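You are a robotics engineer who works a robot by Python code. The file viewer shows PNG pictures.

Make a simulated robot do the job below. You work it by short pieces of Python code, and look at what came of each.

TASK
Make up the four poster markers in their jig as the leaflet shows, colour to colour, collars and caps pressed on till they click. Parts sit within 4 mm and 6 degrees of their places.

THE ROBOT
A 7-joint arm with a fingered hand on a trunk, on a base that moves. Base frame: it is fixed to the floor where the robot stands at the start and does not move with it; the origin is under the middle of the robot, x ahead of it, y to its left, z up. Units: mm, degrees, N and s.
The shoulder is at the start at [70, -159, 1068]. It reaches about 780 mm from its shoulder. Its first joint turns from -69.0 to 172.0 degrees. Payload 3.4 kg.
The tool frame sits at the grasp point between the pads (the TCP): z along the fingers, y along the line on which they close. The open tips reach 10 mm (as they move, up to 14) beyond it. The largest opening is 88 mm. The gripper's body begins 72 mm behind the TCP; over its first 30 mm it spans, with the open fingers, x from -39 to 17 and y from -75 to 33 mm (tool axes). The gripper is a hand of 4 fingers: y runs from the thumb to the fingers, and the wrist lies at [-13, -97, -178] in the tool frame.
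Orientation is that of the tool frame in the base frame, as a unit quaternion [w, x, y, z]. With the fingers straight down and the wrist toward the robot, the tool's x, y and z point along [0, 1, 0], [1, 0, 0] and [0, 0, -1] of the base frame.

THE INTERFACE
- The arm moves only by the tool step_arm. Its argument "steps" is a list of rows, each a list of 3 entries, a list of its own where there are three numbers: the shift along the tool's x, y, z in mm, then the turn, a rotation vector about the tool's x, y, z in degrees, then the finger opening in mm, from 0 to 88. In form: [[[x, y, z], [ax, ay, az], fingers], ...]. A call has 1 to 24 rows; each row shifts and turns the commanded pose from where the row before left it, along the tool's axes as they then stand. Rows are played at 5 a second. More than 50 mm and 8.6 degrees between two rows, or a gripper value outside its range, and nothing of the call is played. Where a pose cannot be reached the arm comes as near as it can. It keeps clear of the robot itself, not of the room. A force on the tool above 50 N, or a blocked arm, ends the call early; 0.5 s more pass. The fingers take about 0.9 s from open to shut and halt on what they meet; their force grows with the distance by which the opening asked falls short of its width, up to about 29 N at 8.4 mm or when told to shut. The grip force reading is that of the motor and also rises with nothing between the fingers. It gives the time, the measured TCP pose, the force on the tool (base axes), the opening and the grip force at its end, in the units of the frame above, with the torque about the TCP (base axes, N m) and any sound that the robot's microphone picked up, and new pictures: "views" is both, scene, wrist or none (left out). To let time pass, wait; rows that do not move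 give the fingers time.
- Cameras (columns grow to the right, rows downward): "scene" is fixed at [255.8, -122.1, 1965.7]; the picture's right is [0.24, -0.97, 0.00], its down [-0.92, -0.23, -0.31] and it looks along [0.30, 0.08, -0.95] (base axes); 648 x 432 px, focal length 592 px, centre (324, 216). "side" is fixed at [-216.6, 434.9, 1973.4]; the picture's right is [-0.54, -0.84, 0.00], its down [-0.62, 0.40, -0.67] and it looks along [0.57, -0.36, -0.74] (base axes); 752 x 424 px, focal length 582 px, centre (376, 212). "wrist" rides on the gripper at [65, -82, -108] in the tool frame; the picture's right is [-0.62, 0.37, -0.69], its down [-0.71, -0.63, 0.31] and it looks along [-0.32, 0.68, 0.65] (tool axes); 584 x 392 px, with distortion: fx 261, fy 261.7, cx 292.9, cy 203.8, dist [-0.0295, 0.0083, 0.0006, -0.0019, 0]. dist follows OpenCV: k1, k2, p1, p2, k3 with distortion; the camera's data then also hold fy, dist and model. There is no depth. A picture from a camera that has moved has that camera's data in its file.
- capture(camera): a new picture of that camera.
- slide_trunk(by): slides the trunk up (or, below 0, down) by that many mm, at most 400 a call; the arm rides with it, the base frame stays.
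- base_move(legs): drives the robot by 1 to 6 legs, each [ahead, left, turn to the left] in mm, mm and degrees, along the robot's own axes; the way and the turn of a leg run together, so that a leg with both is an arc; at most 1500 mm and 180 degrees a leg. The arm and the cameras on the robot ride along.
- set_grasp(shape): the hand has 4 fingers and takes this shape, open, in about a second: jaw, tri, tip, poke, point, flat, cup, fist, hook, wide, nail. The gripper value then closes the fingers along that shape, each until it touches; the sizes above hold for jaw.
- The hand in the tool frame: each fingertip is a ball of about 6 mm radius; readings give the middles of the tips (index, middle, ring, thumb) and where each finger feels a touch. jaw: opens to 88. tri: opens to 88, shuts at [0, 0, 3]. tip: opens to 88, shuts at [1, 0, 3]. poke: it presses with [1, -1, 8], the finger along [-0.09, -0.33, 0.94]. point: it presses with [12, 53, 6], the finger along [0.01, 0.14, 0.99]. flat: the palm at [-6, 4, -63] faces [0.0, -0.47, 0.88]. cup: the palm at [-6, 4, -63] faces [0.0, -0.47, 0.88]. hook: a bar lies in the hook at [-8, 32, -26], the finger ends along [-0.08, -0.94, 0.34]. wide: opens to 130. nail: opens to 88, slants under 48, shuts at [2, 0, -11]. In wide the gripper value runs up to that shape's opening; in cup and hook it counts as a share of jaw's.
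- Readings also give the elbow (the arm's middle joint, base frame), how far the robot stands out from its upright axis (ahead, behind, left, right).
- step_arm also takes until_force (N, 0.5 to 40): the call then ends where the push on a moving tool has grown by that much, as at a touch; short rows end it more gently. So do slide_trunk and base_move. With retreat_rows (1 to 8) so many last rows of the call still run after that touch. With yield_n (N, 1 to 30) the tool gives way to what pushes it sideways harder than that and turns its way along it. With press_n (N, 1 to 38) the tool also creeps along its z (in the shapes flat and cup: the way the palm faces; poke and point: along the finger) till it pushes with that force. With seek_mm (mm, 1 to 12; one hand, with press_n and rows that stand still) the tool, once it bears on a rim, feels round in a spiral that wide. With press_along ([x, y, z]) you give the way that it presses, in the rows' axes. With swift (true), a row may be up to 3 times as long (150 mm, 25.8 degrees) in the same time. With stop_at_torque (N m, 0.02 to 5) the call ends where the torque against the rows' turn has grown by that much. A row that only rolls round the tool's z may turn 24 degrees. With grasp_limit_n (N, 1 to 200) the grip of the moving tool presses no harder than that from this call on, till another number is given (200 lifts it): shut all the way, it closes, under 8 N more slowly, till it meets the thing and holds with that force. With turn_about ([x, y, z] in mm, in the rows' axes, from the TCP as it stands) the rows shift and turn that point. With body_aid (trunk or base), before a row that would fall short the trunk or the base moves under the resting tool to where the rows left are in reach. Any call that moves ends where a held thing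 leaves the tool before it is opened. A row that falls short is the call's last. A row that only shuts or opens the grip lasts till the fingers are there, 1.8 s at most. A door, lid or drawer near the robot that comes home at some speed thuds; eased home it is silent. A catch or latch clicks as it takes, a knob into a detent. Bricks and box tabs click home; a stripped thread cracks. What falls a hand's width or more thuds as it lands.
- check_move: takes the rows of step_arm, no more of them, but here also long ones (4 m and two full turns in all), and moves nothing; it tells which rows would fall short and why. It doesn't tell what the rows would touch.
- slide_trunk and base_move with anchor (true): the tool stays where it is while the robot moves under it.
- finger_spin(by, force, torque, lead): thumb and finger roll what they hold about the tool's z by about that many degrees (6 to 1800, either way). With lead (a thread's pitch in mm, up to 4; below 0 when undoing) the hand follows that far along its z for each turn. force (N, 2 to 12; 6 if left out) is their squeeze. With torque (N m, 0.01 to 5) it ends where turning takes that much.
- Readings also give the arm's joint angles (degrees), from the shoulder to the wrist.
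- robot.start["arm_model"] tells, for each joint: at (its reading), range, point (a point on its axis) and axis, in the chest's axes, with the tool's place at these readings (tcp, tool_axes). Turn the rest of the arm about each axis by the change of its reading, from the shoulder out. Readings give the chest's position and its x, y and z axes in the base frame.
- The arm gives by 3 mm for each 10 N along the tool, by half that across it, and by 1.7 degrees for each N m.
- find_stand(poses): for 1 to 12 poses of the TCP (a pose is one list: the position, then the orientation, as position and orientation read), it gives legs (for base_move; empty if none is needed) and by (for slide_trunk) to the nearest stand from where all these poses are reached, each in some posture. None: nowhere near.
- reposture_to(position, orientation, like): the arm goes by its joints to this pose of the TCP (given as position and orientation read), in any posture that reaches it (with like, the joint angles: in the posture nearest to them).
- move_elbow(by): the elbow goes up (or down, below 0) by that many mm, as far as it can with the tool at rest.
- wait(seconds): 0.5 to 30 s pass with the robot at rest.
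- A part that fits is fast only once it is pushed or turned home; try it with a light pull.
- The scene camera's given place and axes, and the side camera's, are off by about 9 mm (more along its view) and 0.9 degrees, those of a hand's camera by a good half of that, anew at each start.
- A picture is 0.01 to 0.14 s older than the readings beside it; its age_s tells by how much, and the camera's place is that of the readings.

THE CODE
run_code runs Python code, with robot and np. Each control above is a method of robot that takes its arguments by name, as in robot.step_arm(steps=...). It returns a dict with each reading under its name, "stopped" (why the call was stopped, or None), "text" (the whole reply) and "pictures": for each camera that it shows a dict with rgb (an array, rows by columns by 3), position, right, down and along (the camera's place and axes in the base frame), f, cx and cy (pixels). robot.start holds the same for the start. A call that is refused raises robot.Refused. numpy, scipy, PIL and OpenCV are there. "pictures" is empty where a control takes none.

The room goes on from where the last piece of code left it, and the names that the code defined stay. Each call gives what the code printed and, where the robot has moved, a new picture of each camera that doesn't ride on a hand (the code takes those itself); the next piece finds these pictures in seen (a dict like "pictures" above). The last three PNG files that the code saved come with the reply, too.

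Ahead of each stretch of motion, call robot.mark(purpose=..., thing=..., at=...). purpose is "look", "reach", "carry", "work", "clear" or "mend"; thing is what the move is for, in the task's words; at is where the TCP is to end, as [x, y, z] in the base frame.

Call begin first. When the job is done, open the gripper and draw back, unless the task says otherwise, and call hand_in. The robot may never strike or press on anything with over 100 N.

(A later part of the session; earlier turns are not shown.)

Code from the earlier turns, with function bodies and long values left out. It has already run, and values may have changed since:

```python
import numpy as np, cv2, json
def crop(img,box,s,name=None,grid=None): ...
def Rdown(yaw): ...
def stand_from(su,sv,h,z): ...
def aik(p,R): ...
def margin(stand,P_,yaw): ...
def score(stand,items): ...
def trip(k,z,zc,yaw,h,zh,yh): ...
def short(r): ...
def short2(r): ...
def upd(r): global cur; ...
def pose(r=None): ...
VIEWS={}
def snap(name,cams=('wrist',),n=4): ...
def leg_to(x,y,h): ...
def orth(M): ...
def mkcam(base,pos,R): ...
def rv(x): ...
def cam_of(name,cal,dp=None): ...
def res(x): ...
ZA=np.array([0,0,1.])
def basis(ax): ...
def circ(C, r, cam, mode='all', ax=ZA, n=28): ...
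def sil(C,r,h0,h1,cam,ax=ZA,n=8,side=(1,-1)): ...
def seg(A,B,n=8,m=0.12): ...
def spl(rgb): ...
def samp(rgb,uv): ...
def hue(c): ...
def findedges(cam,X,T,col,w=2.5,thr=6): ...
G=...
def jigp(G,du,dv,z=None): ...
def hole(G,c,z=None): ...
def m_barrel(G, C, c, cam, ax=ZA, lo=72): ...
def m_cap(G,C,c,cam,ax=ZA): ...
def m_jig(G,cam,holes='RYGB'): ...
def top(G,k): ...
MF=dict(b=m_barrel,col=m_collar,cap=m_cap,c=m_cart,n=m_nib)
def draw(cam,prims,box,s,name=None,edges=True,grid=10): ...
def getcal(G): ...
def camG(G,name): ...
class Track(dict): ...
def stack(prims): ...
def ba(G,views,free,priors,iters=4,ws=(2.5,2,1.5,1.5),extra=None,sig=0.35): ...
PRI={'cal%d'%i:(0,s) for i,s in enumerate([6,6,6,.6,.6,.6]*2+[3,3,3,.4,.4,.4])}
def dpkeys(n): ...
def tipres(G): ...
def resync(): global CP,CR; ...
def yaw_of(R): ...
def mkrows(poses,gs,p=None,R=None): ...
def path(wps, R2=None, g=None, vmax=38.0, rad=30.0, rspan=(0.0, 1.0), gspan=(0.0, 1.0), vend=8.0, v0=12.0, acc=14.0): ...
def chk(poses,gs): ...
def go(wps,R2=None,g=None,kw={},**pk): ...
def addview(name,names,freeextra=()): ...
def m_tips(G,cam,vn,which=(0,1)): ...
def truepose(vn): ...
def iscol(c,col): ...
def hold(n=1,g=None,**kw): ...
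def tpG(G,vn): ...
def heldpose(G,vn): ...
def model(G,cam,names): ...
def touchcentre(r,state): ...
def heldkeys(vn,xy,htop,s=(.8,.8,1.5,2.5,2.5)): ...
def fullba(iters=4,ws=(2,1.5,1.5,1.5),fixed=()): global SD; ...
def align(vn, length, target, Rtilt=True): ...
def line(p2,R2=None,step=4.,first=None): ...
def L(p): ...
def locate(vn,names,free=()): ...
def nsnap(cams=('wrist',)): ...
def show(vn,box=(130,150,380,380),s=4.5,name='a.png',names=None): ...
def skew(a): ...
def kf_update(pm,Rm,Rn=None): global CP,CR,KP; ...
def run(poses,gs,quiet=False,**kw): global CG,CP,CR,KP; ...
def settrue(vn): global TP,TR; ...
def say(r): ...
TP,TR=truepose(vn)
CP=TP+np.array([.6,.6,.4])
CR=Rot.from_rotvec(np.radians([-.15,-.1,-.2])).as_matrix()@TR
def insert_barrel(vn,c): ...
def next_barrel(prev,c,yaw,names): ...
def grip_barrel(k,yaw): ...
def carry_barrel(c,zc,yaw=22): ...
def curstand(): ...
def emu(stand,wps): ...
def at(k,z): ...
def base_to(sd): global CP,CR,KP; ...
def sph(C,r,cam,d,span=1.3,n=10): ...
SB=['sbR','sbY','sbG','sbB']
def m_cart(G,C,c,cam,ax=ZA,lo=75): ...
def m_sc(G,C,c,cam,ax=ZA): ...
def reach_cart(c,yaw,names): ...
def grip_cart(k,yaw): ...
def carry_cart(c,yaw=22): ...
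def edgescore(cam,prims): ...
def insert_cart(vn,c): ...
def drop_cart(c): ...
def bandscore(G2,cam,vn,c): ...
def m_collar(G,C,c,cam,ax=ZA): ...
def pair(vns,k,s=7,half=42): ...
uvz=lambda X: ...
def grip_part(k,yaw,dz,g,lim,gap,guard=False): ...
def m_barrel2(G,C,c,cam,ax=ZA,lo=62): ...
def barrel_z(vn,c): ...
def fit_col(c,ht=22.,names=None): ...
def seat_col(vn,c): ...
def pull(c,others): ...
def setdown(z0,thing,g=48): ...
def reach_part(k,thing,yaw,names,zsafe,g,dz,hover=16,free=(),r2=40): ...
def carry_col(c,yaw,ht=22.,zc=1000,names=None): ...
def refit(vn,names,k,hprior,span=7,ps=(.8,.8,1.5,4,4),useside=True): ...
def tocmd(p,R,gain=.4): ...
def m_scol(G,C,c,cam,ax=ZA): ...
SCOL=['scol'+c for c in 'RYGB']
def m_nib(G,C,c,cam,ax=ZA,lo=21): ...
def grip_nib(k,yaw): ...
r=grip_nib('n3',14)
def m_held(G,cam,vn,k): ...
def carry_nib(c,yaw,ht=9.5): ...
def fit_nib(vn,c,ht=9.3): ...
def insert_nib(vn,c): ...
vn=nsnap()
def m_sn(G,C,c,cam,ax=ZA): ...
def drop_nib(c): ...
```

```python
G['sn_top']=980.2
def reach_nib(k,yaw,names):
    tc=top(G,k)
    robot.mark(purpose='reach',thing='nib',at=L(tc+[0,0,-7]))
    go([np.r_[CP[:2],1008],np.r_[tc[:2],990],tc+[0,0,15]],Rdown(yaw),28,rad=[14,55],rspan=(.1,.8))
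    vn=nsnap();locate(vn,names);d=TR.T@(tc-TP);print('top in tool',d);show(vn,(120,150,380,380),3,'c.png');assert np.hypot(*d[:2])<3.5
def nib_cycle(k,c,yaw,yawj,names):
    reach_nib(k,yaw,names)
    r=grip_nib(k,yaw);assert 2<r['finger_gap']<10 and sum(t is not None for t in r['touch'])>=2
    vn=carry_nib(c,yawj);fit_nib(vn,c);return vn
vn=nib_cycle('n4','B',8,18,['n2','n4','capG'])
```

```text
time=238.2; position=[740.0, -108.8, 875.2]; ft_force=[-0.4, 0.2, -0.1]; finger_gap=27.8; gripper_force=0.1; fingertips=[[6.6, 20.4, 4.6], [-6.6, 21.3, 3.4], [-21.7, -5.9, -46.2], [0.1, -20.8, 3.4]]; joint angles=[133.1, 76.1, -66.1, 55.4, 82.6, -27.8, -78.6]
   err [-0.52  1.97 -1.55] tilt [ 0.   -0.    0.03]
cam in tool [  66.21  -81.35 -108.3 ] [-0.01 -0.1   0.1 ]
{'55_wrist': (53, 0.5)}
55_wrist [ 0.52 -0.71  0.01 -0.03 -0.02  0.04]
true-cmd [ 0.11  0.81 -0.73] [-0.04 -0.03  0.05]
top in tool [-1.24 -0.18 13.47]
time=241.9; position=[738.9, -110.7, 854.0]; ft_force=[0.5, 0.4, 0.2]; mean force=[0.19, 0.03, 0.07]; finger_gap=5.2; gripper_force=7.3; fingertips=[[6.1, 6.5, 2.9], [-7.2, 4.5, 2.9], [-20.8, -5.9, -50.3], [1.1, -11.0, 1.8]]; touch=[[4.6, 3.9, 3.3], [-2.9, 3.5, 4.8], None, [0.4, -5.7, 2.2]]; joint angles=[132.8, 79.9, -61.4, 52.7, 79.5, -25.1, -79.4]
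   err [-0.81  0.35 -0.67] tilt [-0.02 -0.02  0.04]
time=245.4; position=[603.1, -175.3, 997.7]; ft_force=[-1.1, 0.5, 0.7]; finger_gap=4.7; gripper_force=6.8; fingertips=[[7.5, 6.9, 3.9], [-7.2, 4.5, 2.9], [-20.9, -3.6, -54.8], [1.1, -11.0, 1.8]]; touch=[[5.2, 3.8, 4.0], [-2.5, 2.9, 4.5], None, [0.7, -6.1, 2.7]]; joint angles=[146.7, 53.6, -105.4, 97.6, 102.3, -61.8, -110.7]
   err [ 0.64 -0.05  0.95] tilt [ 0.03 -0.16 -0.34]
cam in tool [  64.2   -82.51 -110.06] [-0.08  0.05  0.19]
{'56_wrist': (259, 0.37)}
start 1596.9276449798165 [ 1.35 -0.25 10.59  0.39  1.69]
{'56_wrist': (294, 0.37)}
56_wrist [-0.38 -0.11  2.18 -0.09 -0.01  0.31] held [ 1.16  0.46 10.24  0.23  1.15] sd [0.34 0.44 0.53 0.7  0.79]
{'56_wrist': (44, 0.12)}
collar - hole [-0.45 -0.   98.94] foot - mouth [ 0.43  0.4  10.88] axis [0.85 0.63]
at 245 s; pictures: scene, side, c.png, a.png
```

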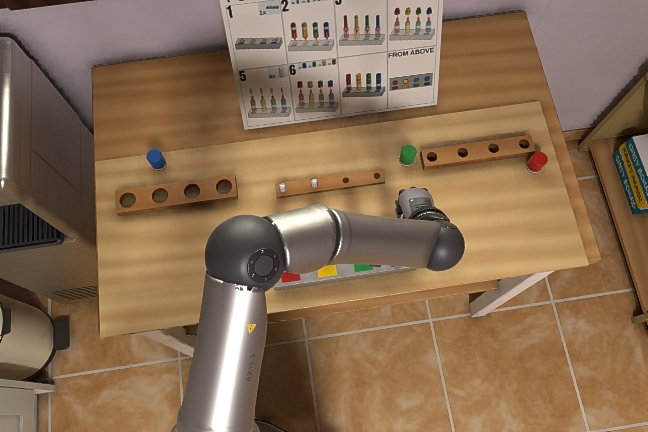

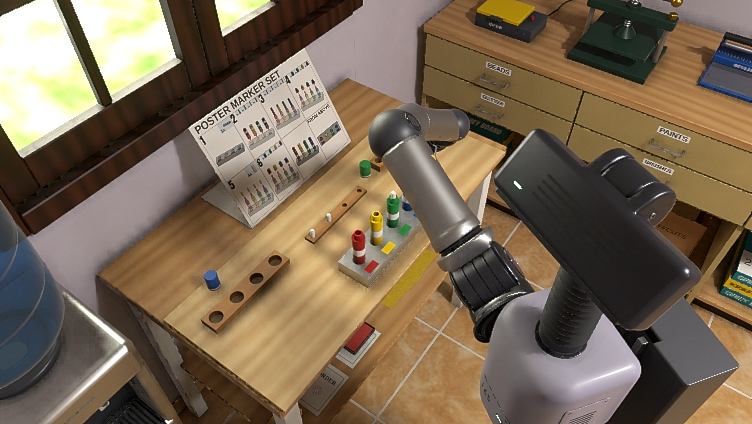

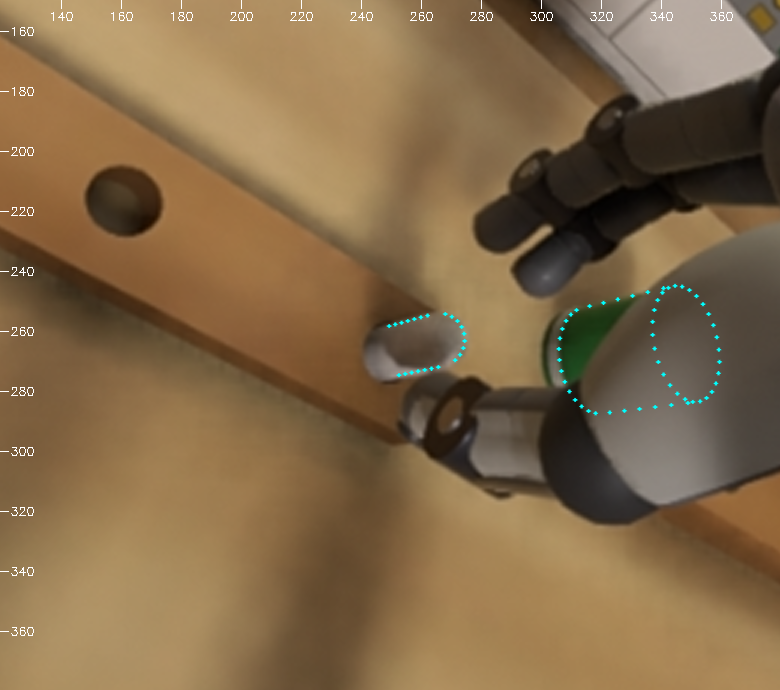

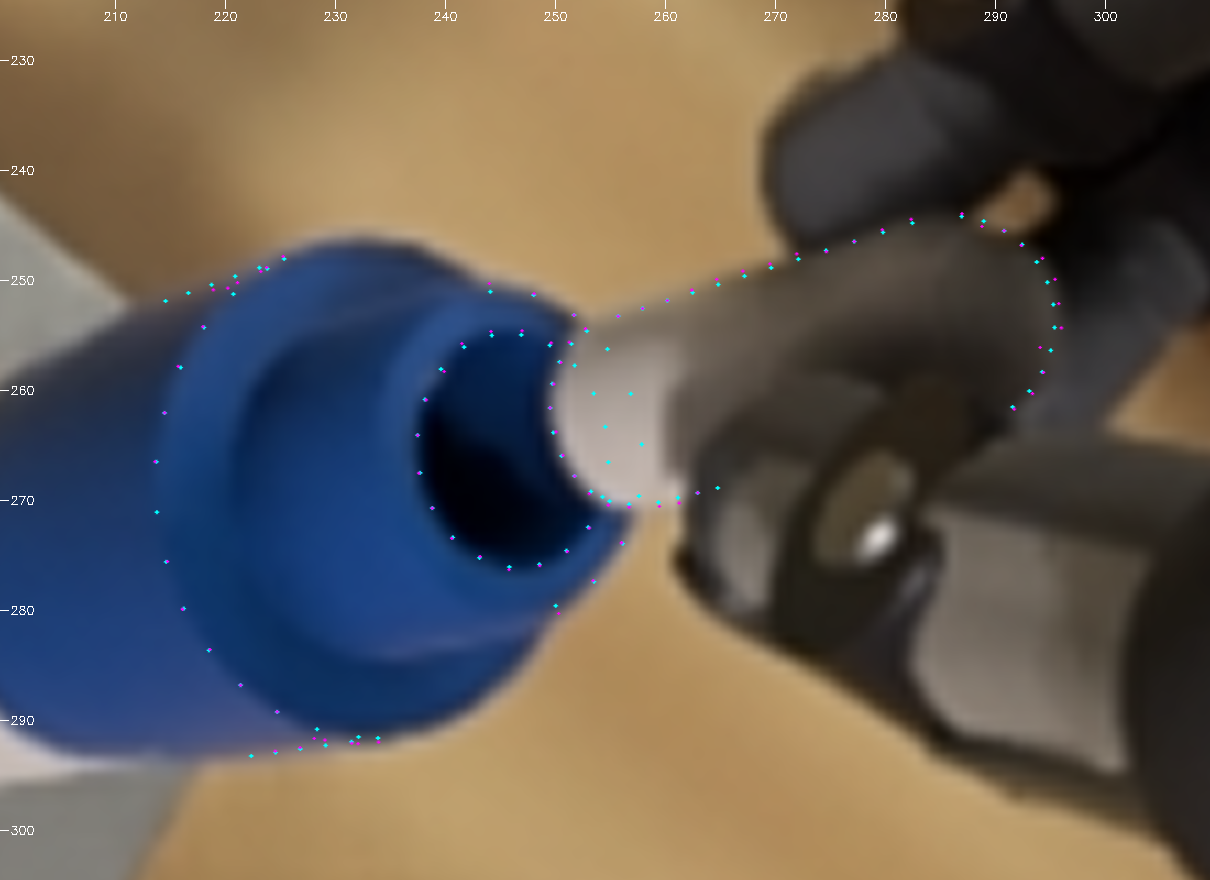

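```python
d=insert_nib(vn,'B');assert d>12
zt=drop_nib('B');assert abs(zt-980)<2.5
vn=nib_cycle('n2','Y',14,22,['n1','n2'])
```

```text
true-cmd [ 0.18 -0.18  2.88] [-0.06 -0.16 -0.  ]
stopped=stopped in row 15: the force on the tool changed by as much as was asked; the commanded pose now lies on the row's line, as far along as the tool got; time=249.1; position=[604.5, -173.5, 972.1]; ft_force=[0.2, -0.4, 1.8]; finger_gap=4.8; gripper_force=7.2; fingertips=[[7.5, 6.9, 3.9], [-7.2, 4.5, 2.9], [-20.9, -3.6, -54.8], [1.1, -11.0, 1.8]]; touch=[[5.1, 4.3, 2.4], [-3.8, 2.5, 4.9], None, [1.4, -5.9, 1.9]]; joint angles=[147.9, 56.9, -103.3, 96.9, 105.5, -60.2, -114.6]
   err [2.67 2.52 3.26] tilt [ 0.29  0.03 -0.14]
depth 15.743890803538989
cam in tool [  65.22  -83.7  -109.28] [ 0.1  -0.05  0.17]
{'57_wrist': (243, 0.37)}
57_wrist [-1.15 -1.55  0.65 -0.1   0.01  0.1 ]
true-cmd [0.6  0.39 0.45] [ 0.16  0.03 -0.03]
{'57_wrist': (31, 0.25)}
{'57_wrist': (21, 0.37)}
nib top 980.7266248404525 collar [-0.59  0.34 98.94]
time=253.5; position=[694.3, 11.3, 876.0]; ft_force=[0.1, -0.1, 0.1]; finger_gap=28.8; gripper_force=0.1; fingertips=[[7.6, 20.0, 3.5], [-6.2, 19.5, 3.7], [-21.0, -6.2, -46.8], [0.3, -20.7, 2.0]]; joint angles=[125.5, 56.4, -56.3, 80.1, 111.9, -25.6, -104.7]
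   err [ 2.26  1.82 -0.75] tilt [-0.18  0.14 -0.03]
cam in tool [  65.43  -84.26 -108.  ] [-0.11  0.    0.09]
{'58_wrist': (44, 0.5)}
58_wrist [-1.8   0.21 -0.52 -0.02 -0.    0.03]
true-cmd [-0.06  1.66 -0.85] [-0.18  0.13  0.01]
top in tool [-1.82 -0.89 13.75]
time=256.2; position=[689.9, 7.6, 853.4]; ft_force=[-0.6, 0.6, -0.6]; mean force=[0.22, -0.06, 0.29]; finger_gap=5.6; gripper_force=5.3; fingertips=[[8.7, 8.8, 2.8], [-6.9, 11.3, 2.9], [-20.9, -5.5, -48.5], [0.4, -7.1, 1.8]]; touch=[[4.0, 6.8, 1.8], [-4.7, 7.0, 3.7], None, [0.6, -3.5, 2.5]]; joint angles=[122.0, 59.7, -51.5, 77.7, 115.1, -24.5, -109.2]
   err [-1.3  -0.75 -0.98] tilt [-0.22  0.16 -0.03]
time=259.0; position=[550.0, -45.6, 996.7]; ft_force=[0.0, 0.2, 1.3]; finger_gap=5.6; gripper_force=6.9; fingertips=[[7.1, 8.9, 2.8], [-7.9, 10.4, 3.0], [-20.5, -2.4, -54.8], [0.6, -6.6, 3.0]]; touch=[[3.6, 6.0, 3.0], [-4.9, 7.5, 2.4], None, [0.2, -3.1, 2.9]]; joint angles=[144.8, 32.6, -88.7, 121.9, 109.3, -50.8, -121.3]
   err [-0.49  0.31 -0.05] tilt [-0.03  0.16 -0.14]
cam in tool [  65.07  -81.   -109.54] [-0.04  0.16  0.1 ]
{'59_wrist': (388, 0.37)}
start 1352.823202652229 [-1.14  3.82 10.33 -1.3   1.93]
{'59_wrist': (387, 0.25)}
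59_wrist [ 0.33  0.09  1.69 -0.05  0.01  0.06] held [-1.02  3.77 10.2   0.45 -1.44] sd [0.35 0.47 0.54 0.82 1.04]
{'59_wrist': (49, 0.25)}
collar - hole [ 0.66 -0.62 98.94] foot - mouth [4.04 0.55 9.33] axis [-1.34 -0.05]
at 259 s; pictures: scene, side, b.png, c.png, a.png
```

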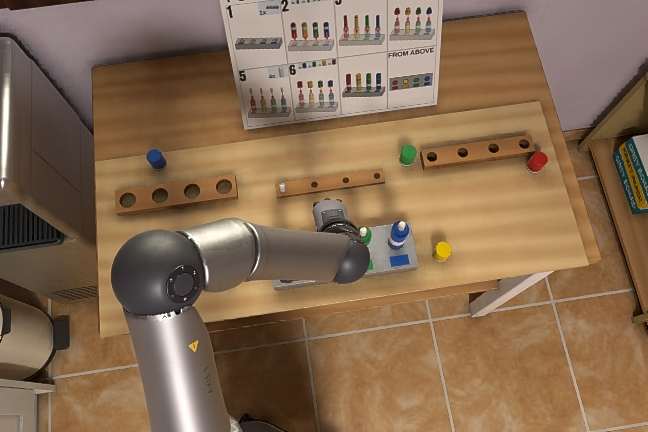

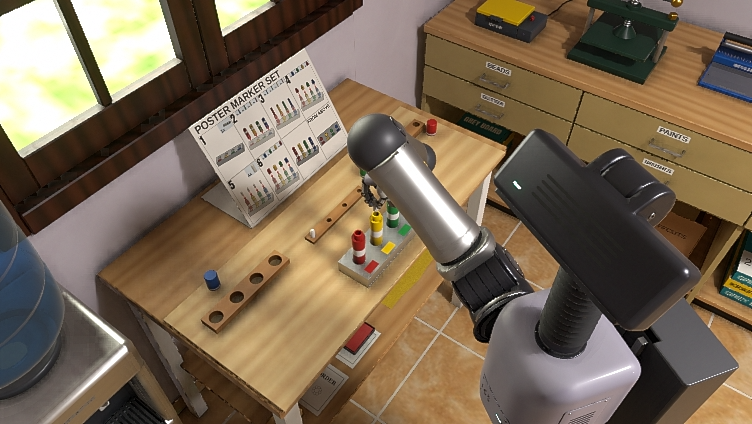

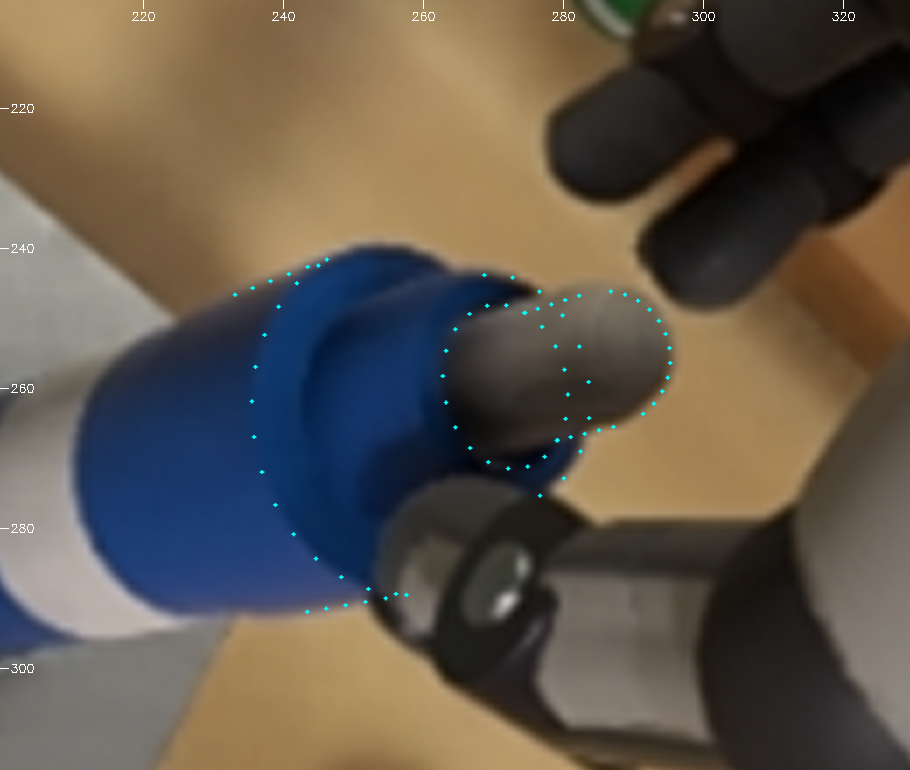

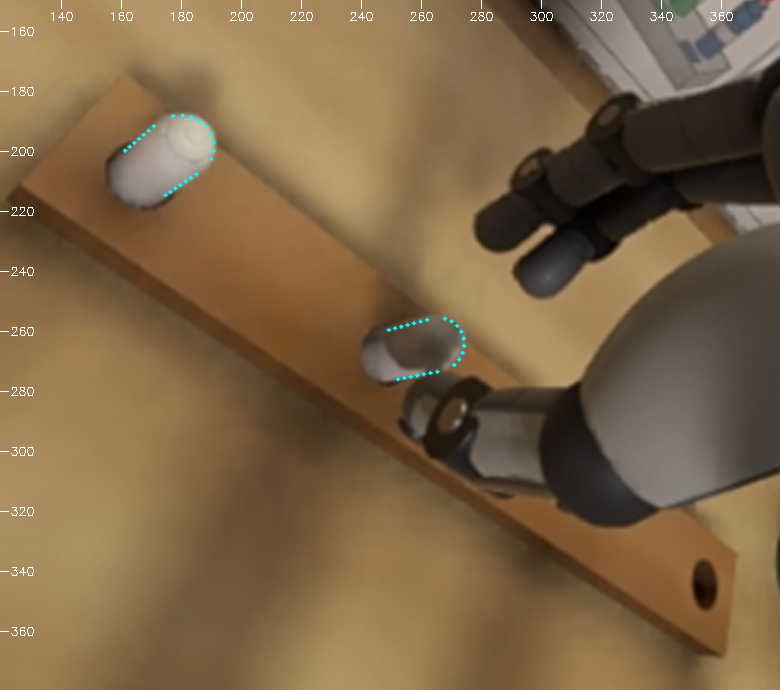

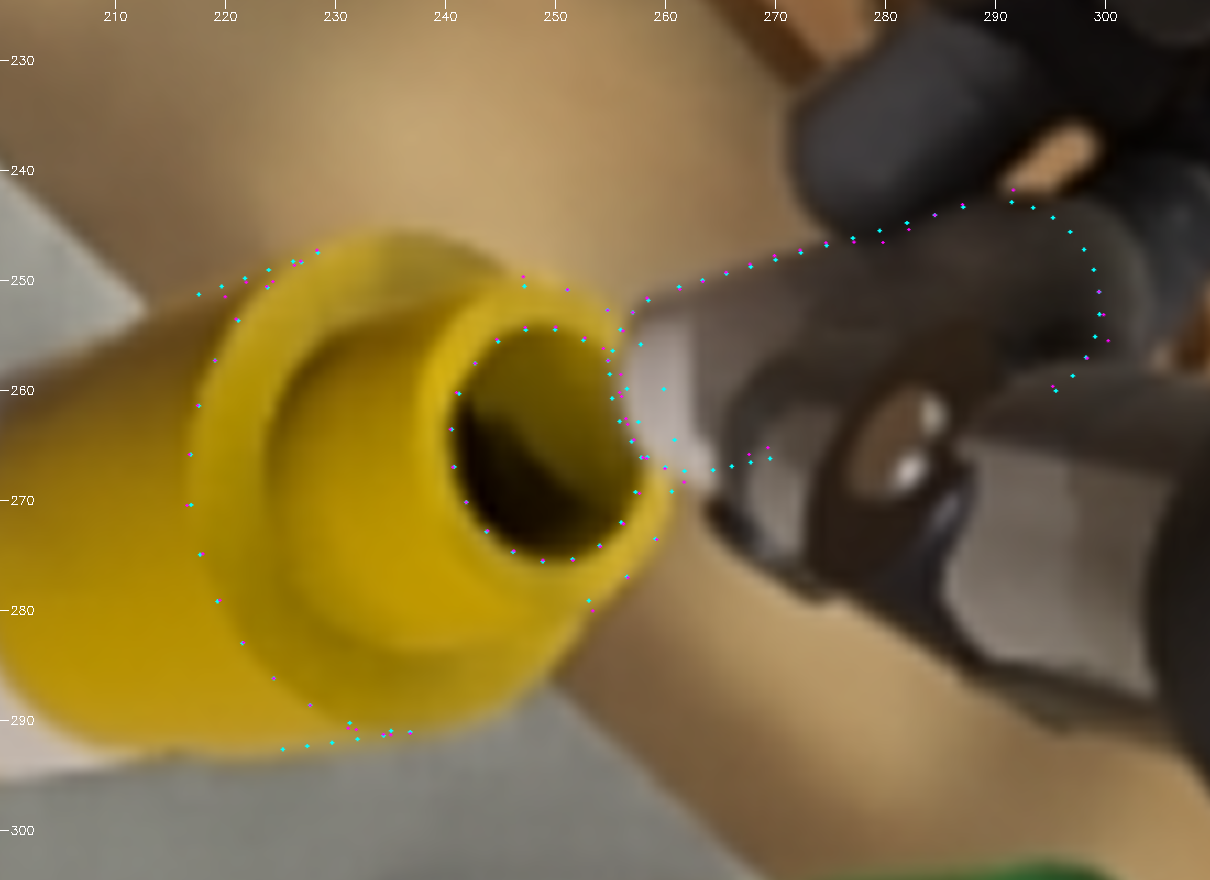

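```python
print(touchcentre(5.7,cur))
hk=heldkeys(vn,(-0.9,3.6),11.5,(.8,.8,.7,2.5,2.5));G[hk[3]]=-2;G[hk[4]]=3.5
sd=ba(G,{vn:['held:%s:n1'%vn]},hk,PRI,5,ws=(2,1.5));print(np.array([G[k] for k in hk]),np.array([sd[k] for k in hk]))
C,ax=heldpose(G,vn);h=top(G,'scolY');print('foot - mouth',C-ax*G['n_len']-h,'axis',np.degrees(ax[:2]))
cam=dict(camG(G,vn));cam['rgb']=(255*(VIEWS[vn]['f32']/255)**.6).astype(np.uint8)
draw(cam,model(G,cam,['held:%s:n1'%vn,'scolY']),(225,225,320,295),13,'a.png',True);
sn=vn.replace('wrist','side');c=camG(G,sn);draw(c,model(G,c,['held:%s:n1'%vn,'scolY']),(355,185,400,235),16,'b.png',False);
```

```text
[-1.24  2.75]
{'59_wrist': (34, 0.37)}
[-1.07  3.99 12.01 -1.2   1.76] [0.35 0.46 0.52 0.85 0.98]
foot - mouth [ 2.85  0.72 11.15] axis [ 2.25 -0.38]
at 259 s; pictures: a.png, b.png
```

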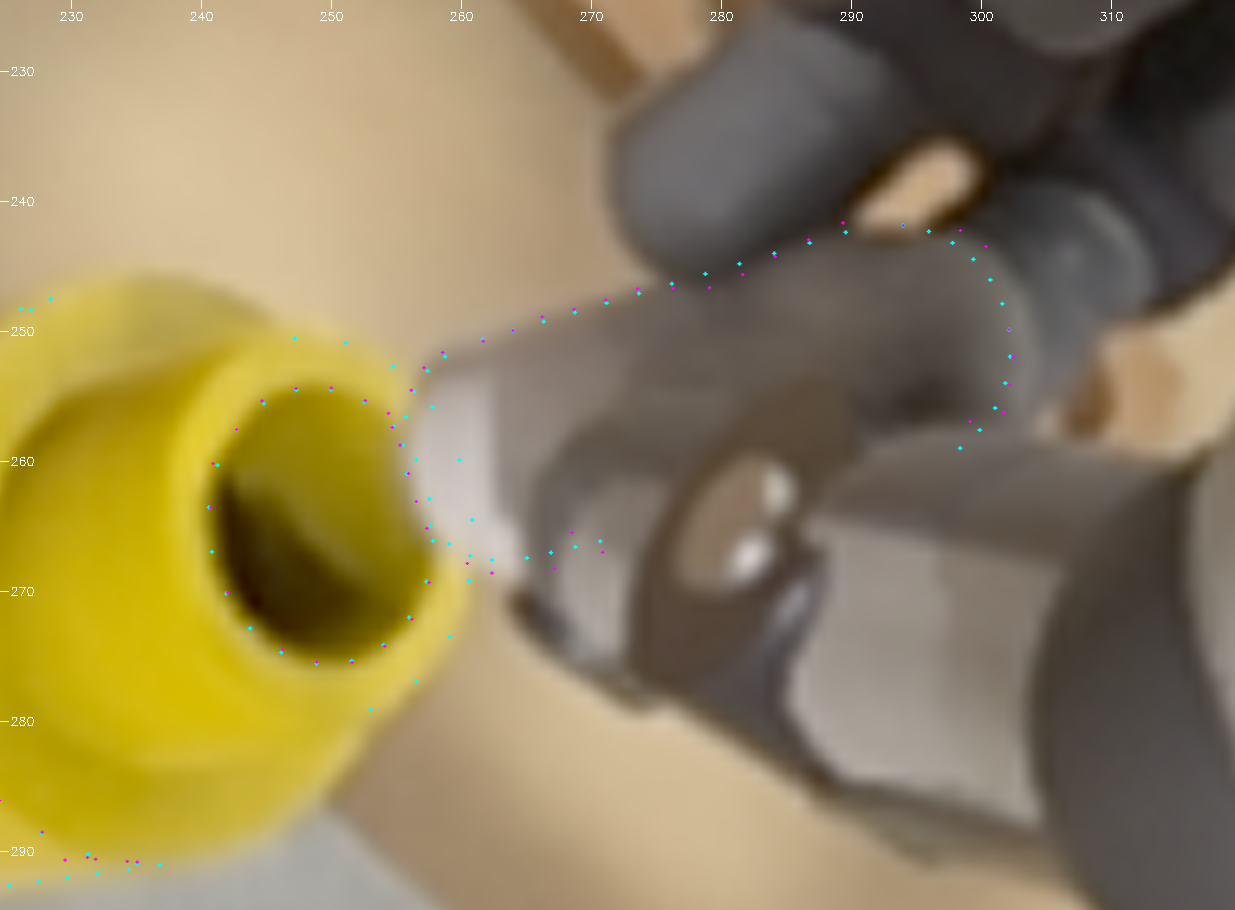

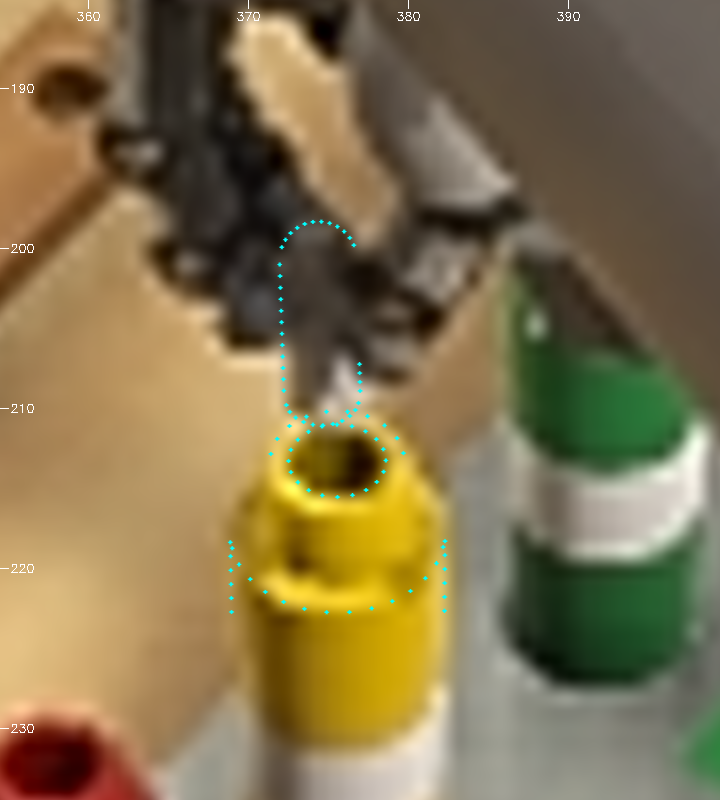

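```python
d=insert_nib(vn,'Y');assert d>11
zt=drop_nib('Y');assert abs(zt-980)<2.5
reach_nib('n1',18,['n1','capB'])
r=grip_nib('n1',18);assert 2<r['finger_gap']<10 and sum(t is not None for t in r['touch'])>=2
ht=G['n_top']-cur['position'][2]+3;print(ht)
vn=carry_nib('R',22);fit_nib(vn,'R',ht)
```

```text
true-cmd [-0.09  0.31  1.63] [-0.07  0.15 -0.06]
stopped=stopped in row 8: the force on the tool changed by as much as was asked; the commanded pose now lies on the row's line, as far along as the tool got; time=261.0; position=[544.7, -47.4, 985.3]; ft_force=[-0.8, -0.7, 1.0]; finger_gap=5.9; gripper_force=6.9; fingertips=[[7.6, 9.6, 3.4], [-7.9, 10.4, 3.0], [-20.5, -2.4, -54.8], [-0.4, -6.6, 1.7]]; touch=[[4.4, 5.5, 3.6], [-5.6, 6.9, 1.7], None, [-1.4, -2.4, 3.1]]; joint angles=[144.1, 33.9, -87.1, 124.5, 116.3, -51.7, -128.8]
   err [-1.84 -1.21 17.86] tilt [-0.15  0.04 -0.09]
depth 1.1393967160676084
Traceback (most recent call last):
  File "code72", line 2, in <module>
    d=insert_nib(vn,'Y');assert d>11
                                ^^^^
AssertionError
at 261 s; pictures: scene, side
```

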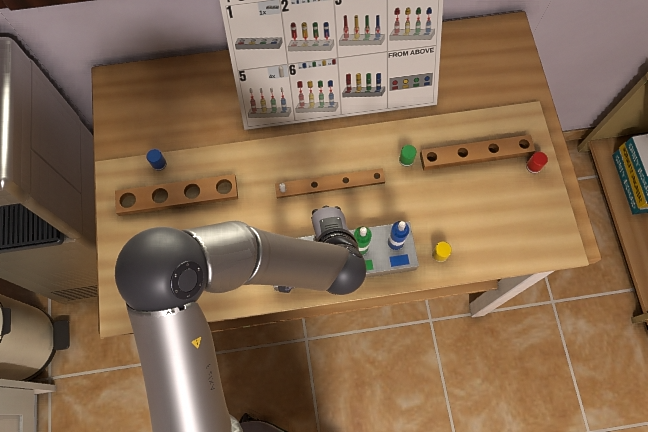

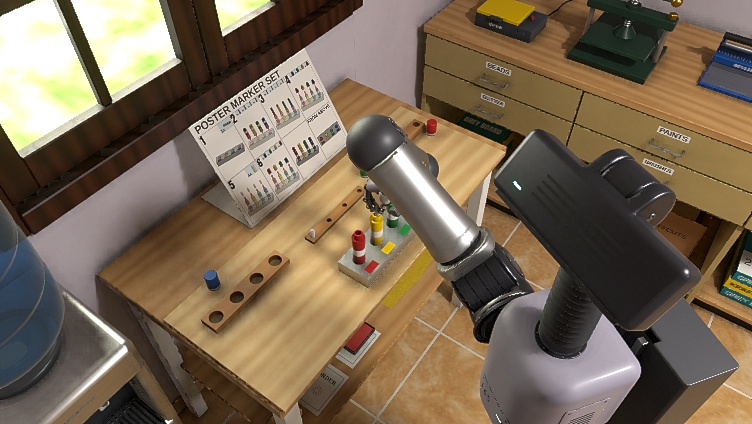

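```python
vn=nsnap(('wrist','side'));locate(vn,['jig:']+SB+SCOL)
hk=heldkeys(vn,(-1,3.8),12.,(.6,.6,.7,2.5,2.5));G[hk[3]]=-2;G[hk[4]]=3
sd=ba(G,{vn:['held:%s:n1'%vn]},hk,PRI,5,ws=(2,1.5));print(np.array([G[k] for k in hk]),np.array([sd[k] for k in hk]))
C,ax=heldpose(G,vn);h=top(G,'scolY');print('foot - mouth',C-ax*G['n_len']-h,'axis',np.degrees(ax[:2]))
cam=dict(camG(G,vn));cam['rgb']=(255*(VIEWS[vn]['f32']/255)**.7).astype(np.uint8)
draw(cam,model(G,cam,['held:%s:n1'%vn,'scolY']),(225,225,320,295),13,'a.png',False);
crop(cam['rgb'],(225,225,320,295),13,'b.png',10);
```

```text
cam in tool [  66.49  -81.39 -108.96] [-0.04 -0.04  0.01]
{'60_wrist': (330, 0.25)}
60_wrist [-0.18  1.22  0.54 -0.06  0.15  0.01]
true-cmd [-1.59  0.28  0.54] [-0.2   0.19 -0.07]
{'60_wrist': (32, 0.5)}
[-0.96  3.93 12.21 -1.28  1.67] [0.32 0.4  0.47 0.95 1.07]
foot - mouth [-2.12 -0.08 -1.06] axis [0.08 0.09]
at 261 s; pictures: a.png, b.png
```

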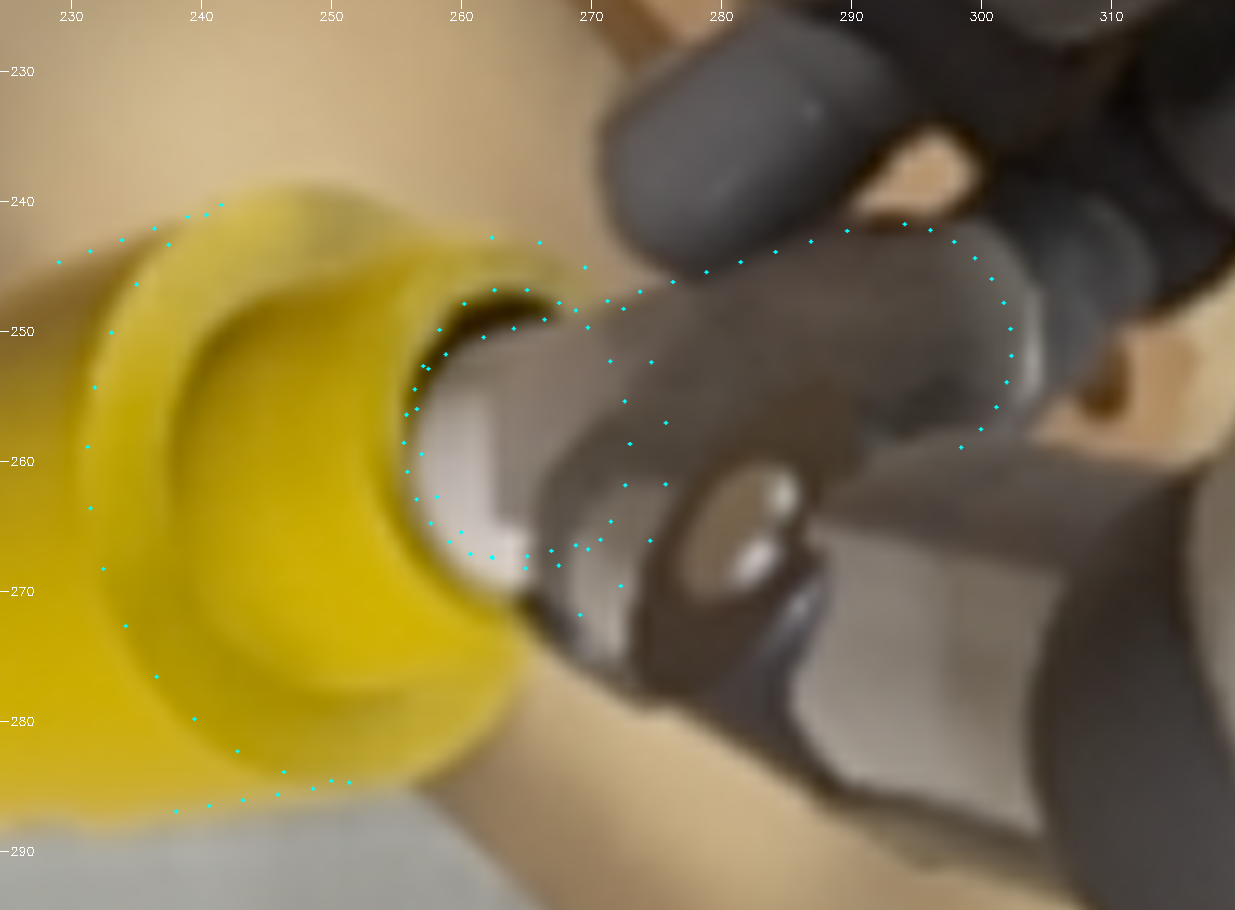

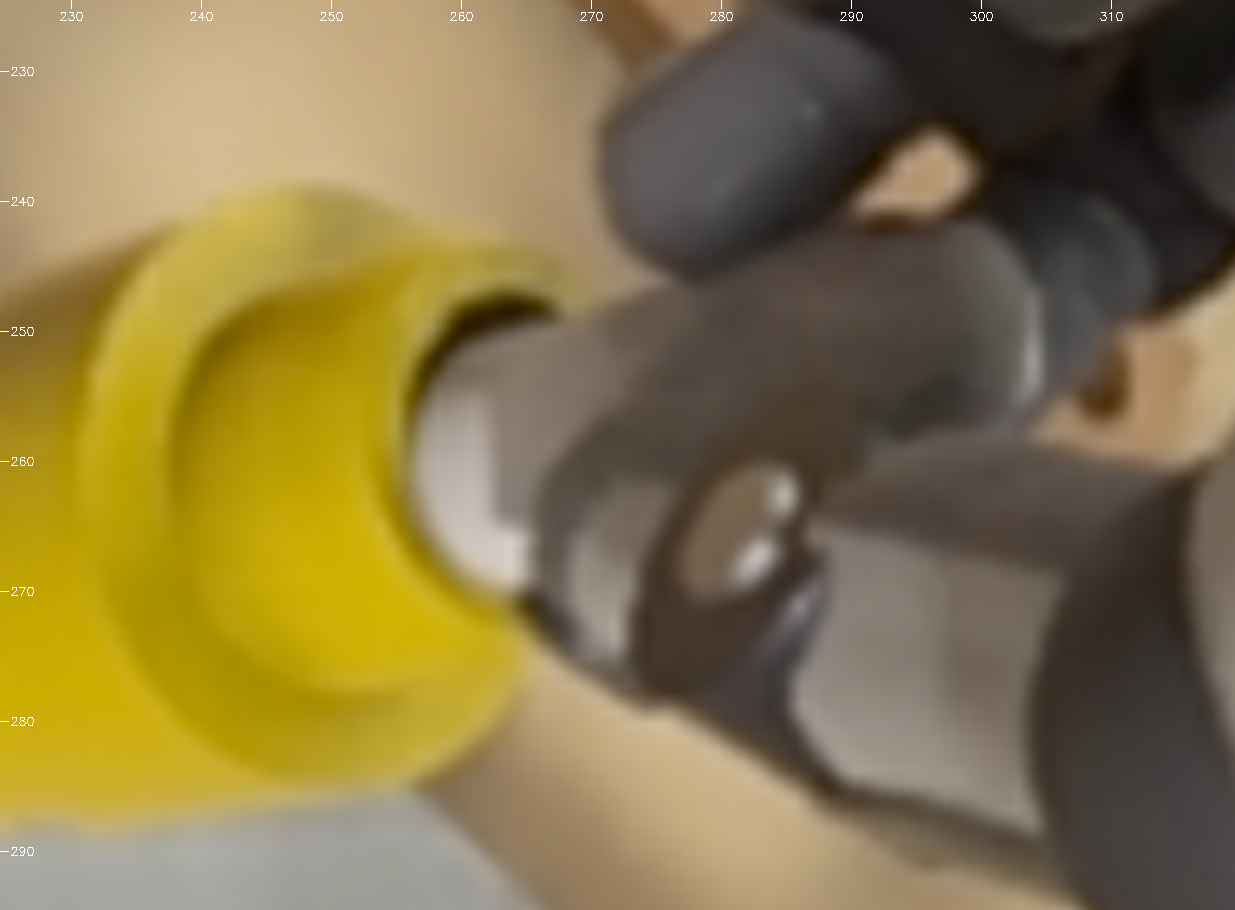

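```python
robot.mark(purpose='mend',thing='nib',at=L(CP+[1.4,.5,-13]))
zs=CP[2];p2=CP+[1.4,0.5,1.5]
ps,gs=line(p2+[0,0,-19],CR,1.9,first=p2)
r=run(ps,gs,until_force=2.5);d=zs-cur['position'][2];print('went down',d)
vn=nsnap();crop(VIEWS[vn]['rgb'],(200,205,330,315),9,'a.png',10);
```

```text
stopped=stopped in row 11: the force on the tool changed by as much as was asked; the commanded pose now lies on the row's line, as far along as the tool got; time=263.8; position=[547.4, -46.1, 971.9]; ft_force=[0.3, -0.2, 0.8]; finger_gap=6.3; gripper_force=6.8; fingertips=[[7.6, 9.6, 3.4], [-7.9, 10.4, 3.0], [-20.5, -2.4, -54.8], [-0.4, -6.6, 1.7]]; touch=[[3.9, 6.3, 3.5], [-6.3, 6.7, 1.9], None, [-0.9, -3.2, 2.5]]; joint angles=[143.4, 36.2, -85.4, 123.4, 118.6, -51.5, -130.8]
   err [-0.11 -0.14  4.1 ] tilt [-0.14  0.04 -0.09]
went down 13.39821414990297
cam in tool [  65.2   -81.38 -108.53] [-0.05  0.05  0.04]
at 264 s; pictures: scene, side, a.png
```

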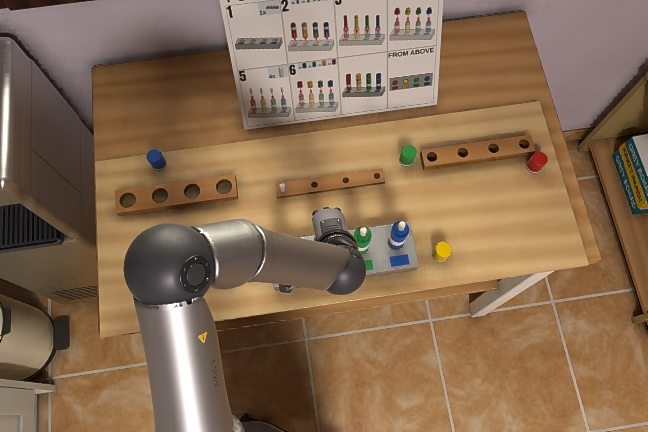

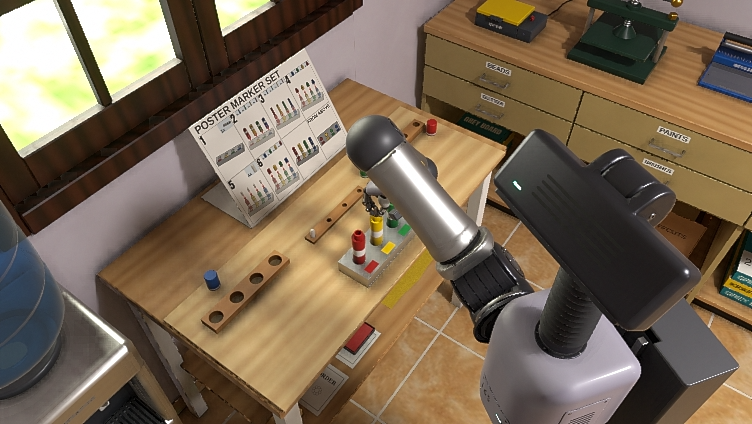

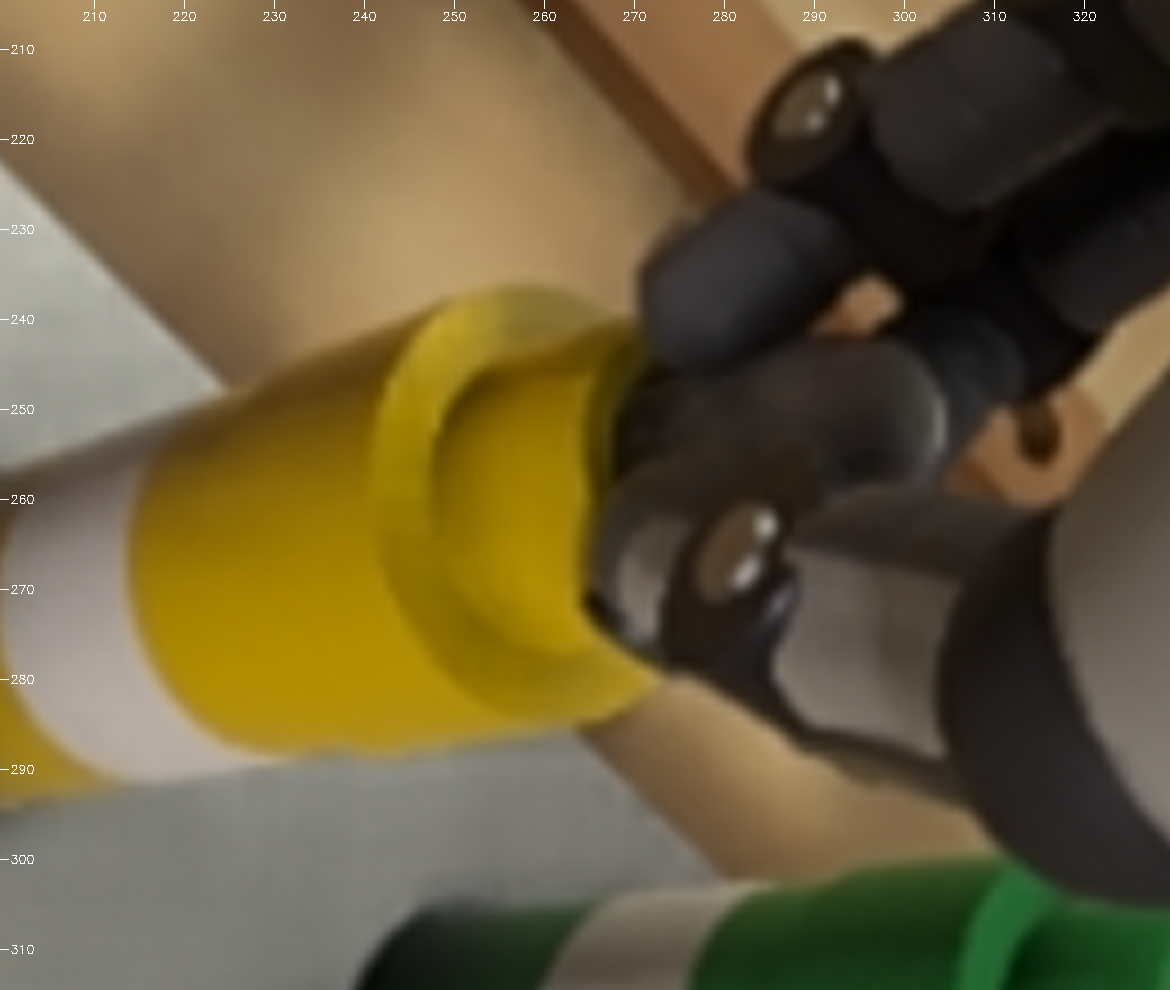

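```python
zt=drop_nib('Y');assert abs(zt-980)<2.5
reach_nib('n1',18,['n1','capB'])
r=grip_nib('n1',18);assert 2<r['finger_gap']<10 and sum(t is not None for t in r['touch'])>=2
ht=G['n_top']-cur['position'][2]+3;print(ht)
vn=carry_nib('R',22);fit_nib(vn,'R',ht)
```

```text
cam in tool [  64.77  -81.64 -109.47] [-0.07  0.05 -0.2 ]
{'62_wrist': (292, 0.25)}
62_wrist [-0.34  1.03  0.19  0.06  0.13 -0.03]
true-cmd [ 0.08 -0.28  0.59] [-0.22  0.13 -0.05]
{'62_wrist': (30, 0.25)}
{'62_wrist': (22, 0.44)}
nib top 980.9001817463379 collar [ 0.53 -0.62 98.94]
time=267.9; position=[667.4, 68.4, 878.1]; ft_force=[-0.3, -0.2, -0.1]; finger_gap=27.0; gripper_force=0.1; fingertips=[[6.4, 19.7, 3.4], [-8.3, 19.4, 4.0], [-20.3, -6.1, -46.9], [0.4, -19.8, 2.7]]; joint angles=[121.4, 47.2, -52.4, 87.4, 121.4, -27.3, -110.6]
   err [-0.15 -1.71  1.35] tilt [ 0.16  0.03 -0.02]
cam in tool [  65.04  -82.18 -107.56] [ 0.04 -0.14  0.17]
{'63_wrist': (23, 0.5)}
63_wrist [-0.61 -0.05 -0.84  0.    0.    0.  ]
true-cmd [-0.74 -1.37 -0.2 ] [ 0.15  0.03 -0.01]
top in tool [ 1.4   1.26 15.51]
time=270.4; position=[668.5, 69.7, 854.5]; ft_force=[-0.3, 0.4, 0.0]; mean force=[0.11, -0.07, 0.07]; finger_gap=7.1; gripper_force=6.6; fingertips=[[6.9, 6.9, 3.8], [-8.5, 6.0, 2.9], [-21.1, -6.7, -48.8], [1.2, -10.7, 2.0]]; touch=[[4.1, 3.8, 3.5], [-4.5, 3.1, 2.8], None, [0.9, -6.1, 2.4]]; joint angles=[116.4, 49.2, -47.9, 84.5, 124.7, -26.9, -113.1]
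   err [ 0.91 -0.57 -0.22] tilt [ 0.14 -0.05  0.  ]
10.247111200231188
time=273.3; position=[523.5, 22.2, 998.4]; ft_force=[-0.2, -0.4, 0.7]; finger_gap=4.5; gripper_force=7.1; fingertips=[[7.1, 6.3, 4.3], [-6.8, 5.2, 3.3], [-21.2, -4.1, -55.2], [0.2, -11.3, 2.7]]; touch=[[4.4, 3.8, 3.2], [-4.2, 2.7, 4.0], None, [0.6, -6.4, 1.9]]; joint angles=[144.1, 21.9, -78.3, 131.3, 118.8, -44.1, -124.0]
   err [-0.61  1.49  1.65] tilt [ 0.19 -0.13  0.02]
cam in tool [  66.13  -83.88 -108.83] [ 0.03 -0.03  0.08]
{'64_wrist': (257, 0.37)}
start 1499.4981157962748 [0.17 0.16 9.93 1.14 2.8 ]
{'64_wrist': (294, 0.25)}
64_wrist [-1.38  0.93  1.28 -0.12  0.09 -0.13] held [ 0.4  -0.19 10.6   1.83  2.68] sd [0.32 0.45 0.53 0.69 0.88]
{'64_wrist': (41, 0.12)}
collar - hole [ 0.25  0.52 98.94] foot - mouth [-3.01  1.89 11.07] axis [1.77 2.63]
at 273 s; pictures: scene, side, b.png, c.png, a.png
```

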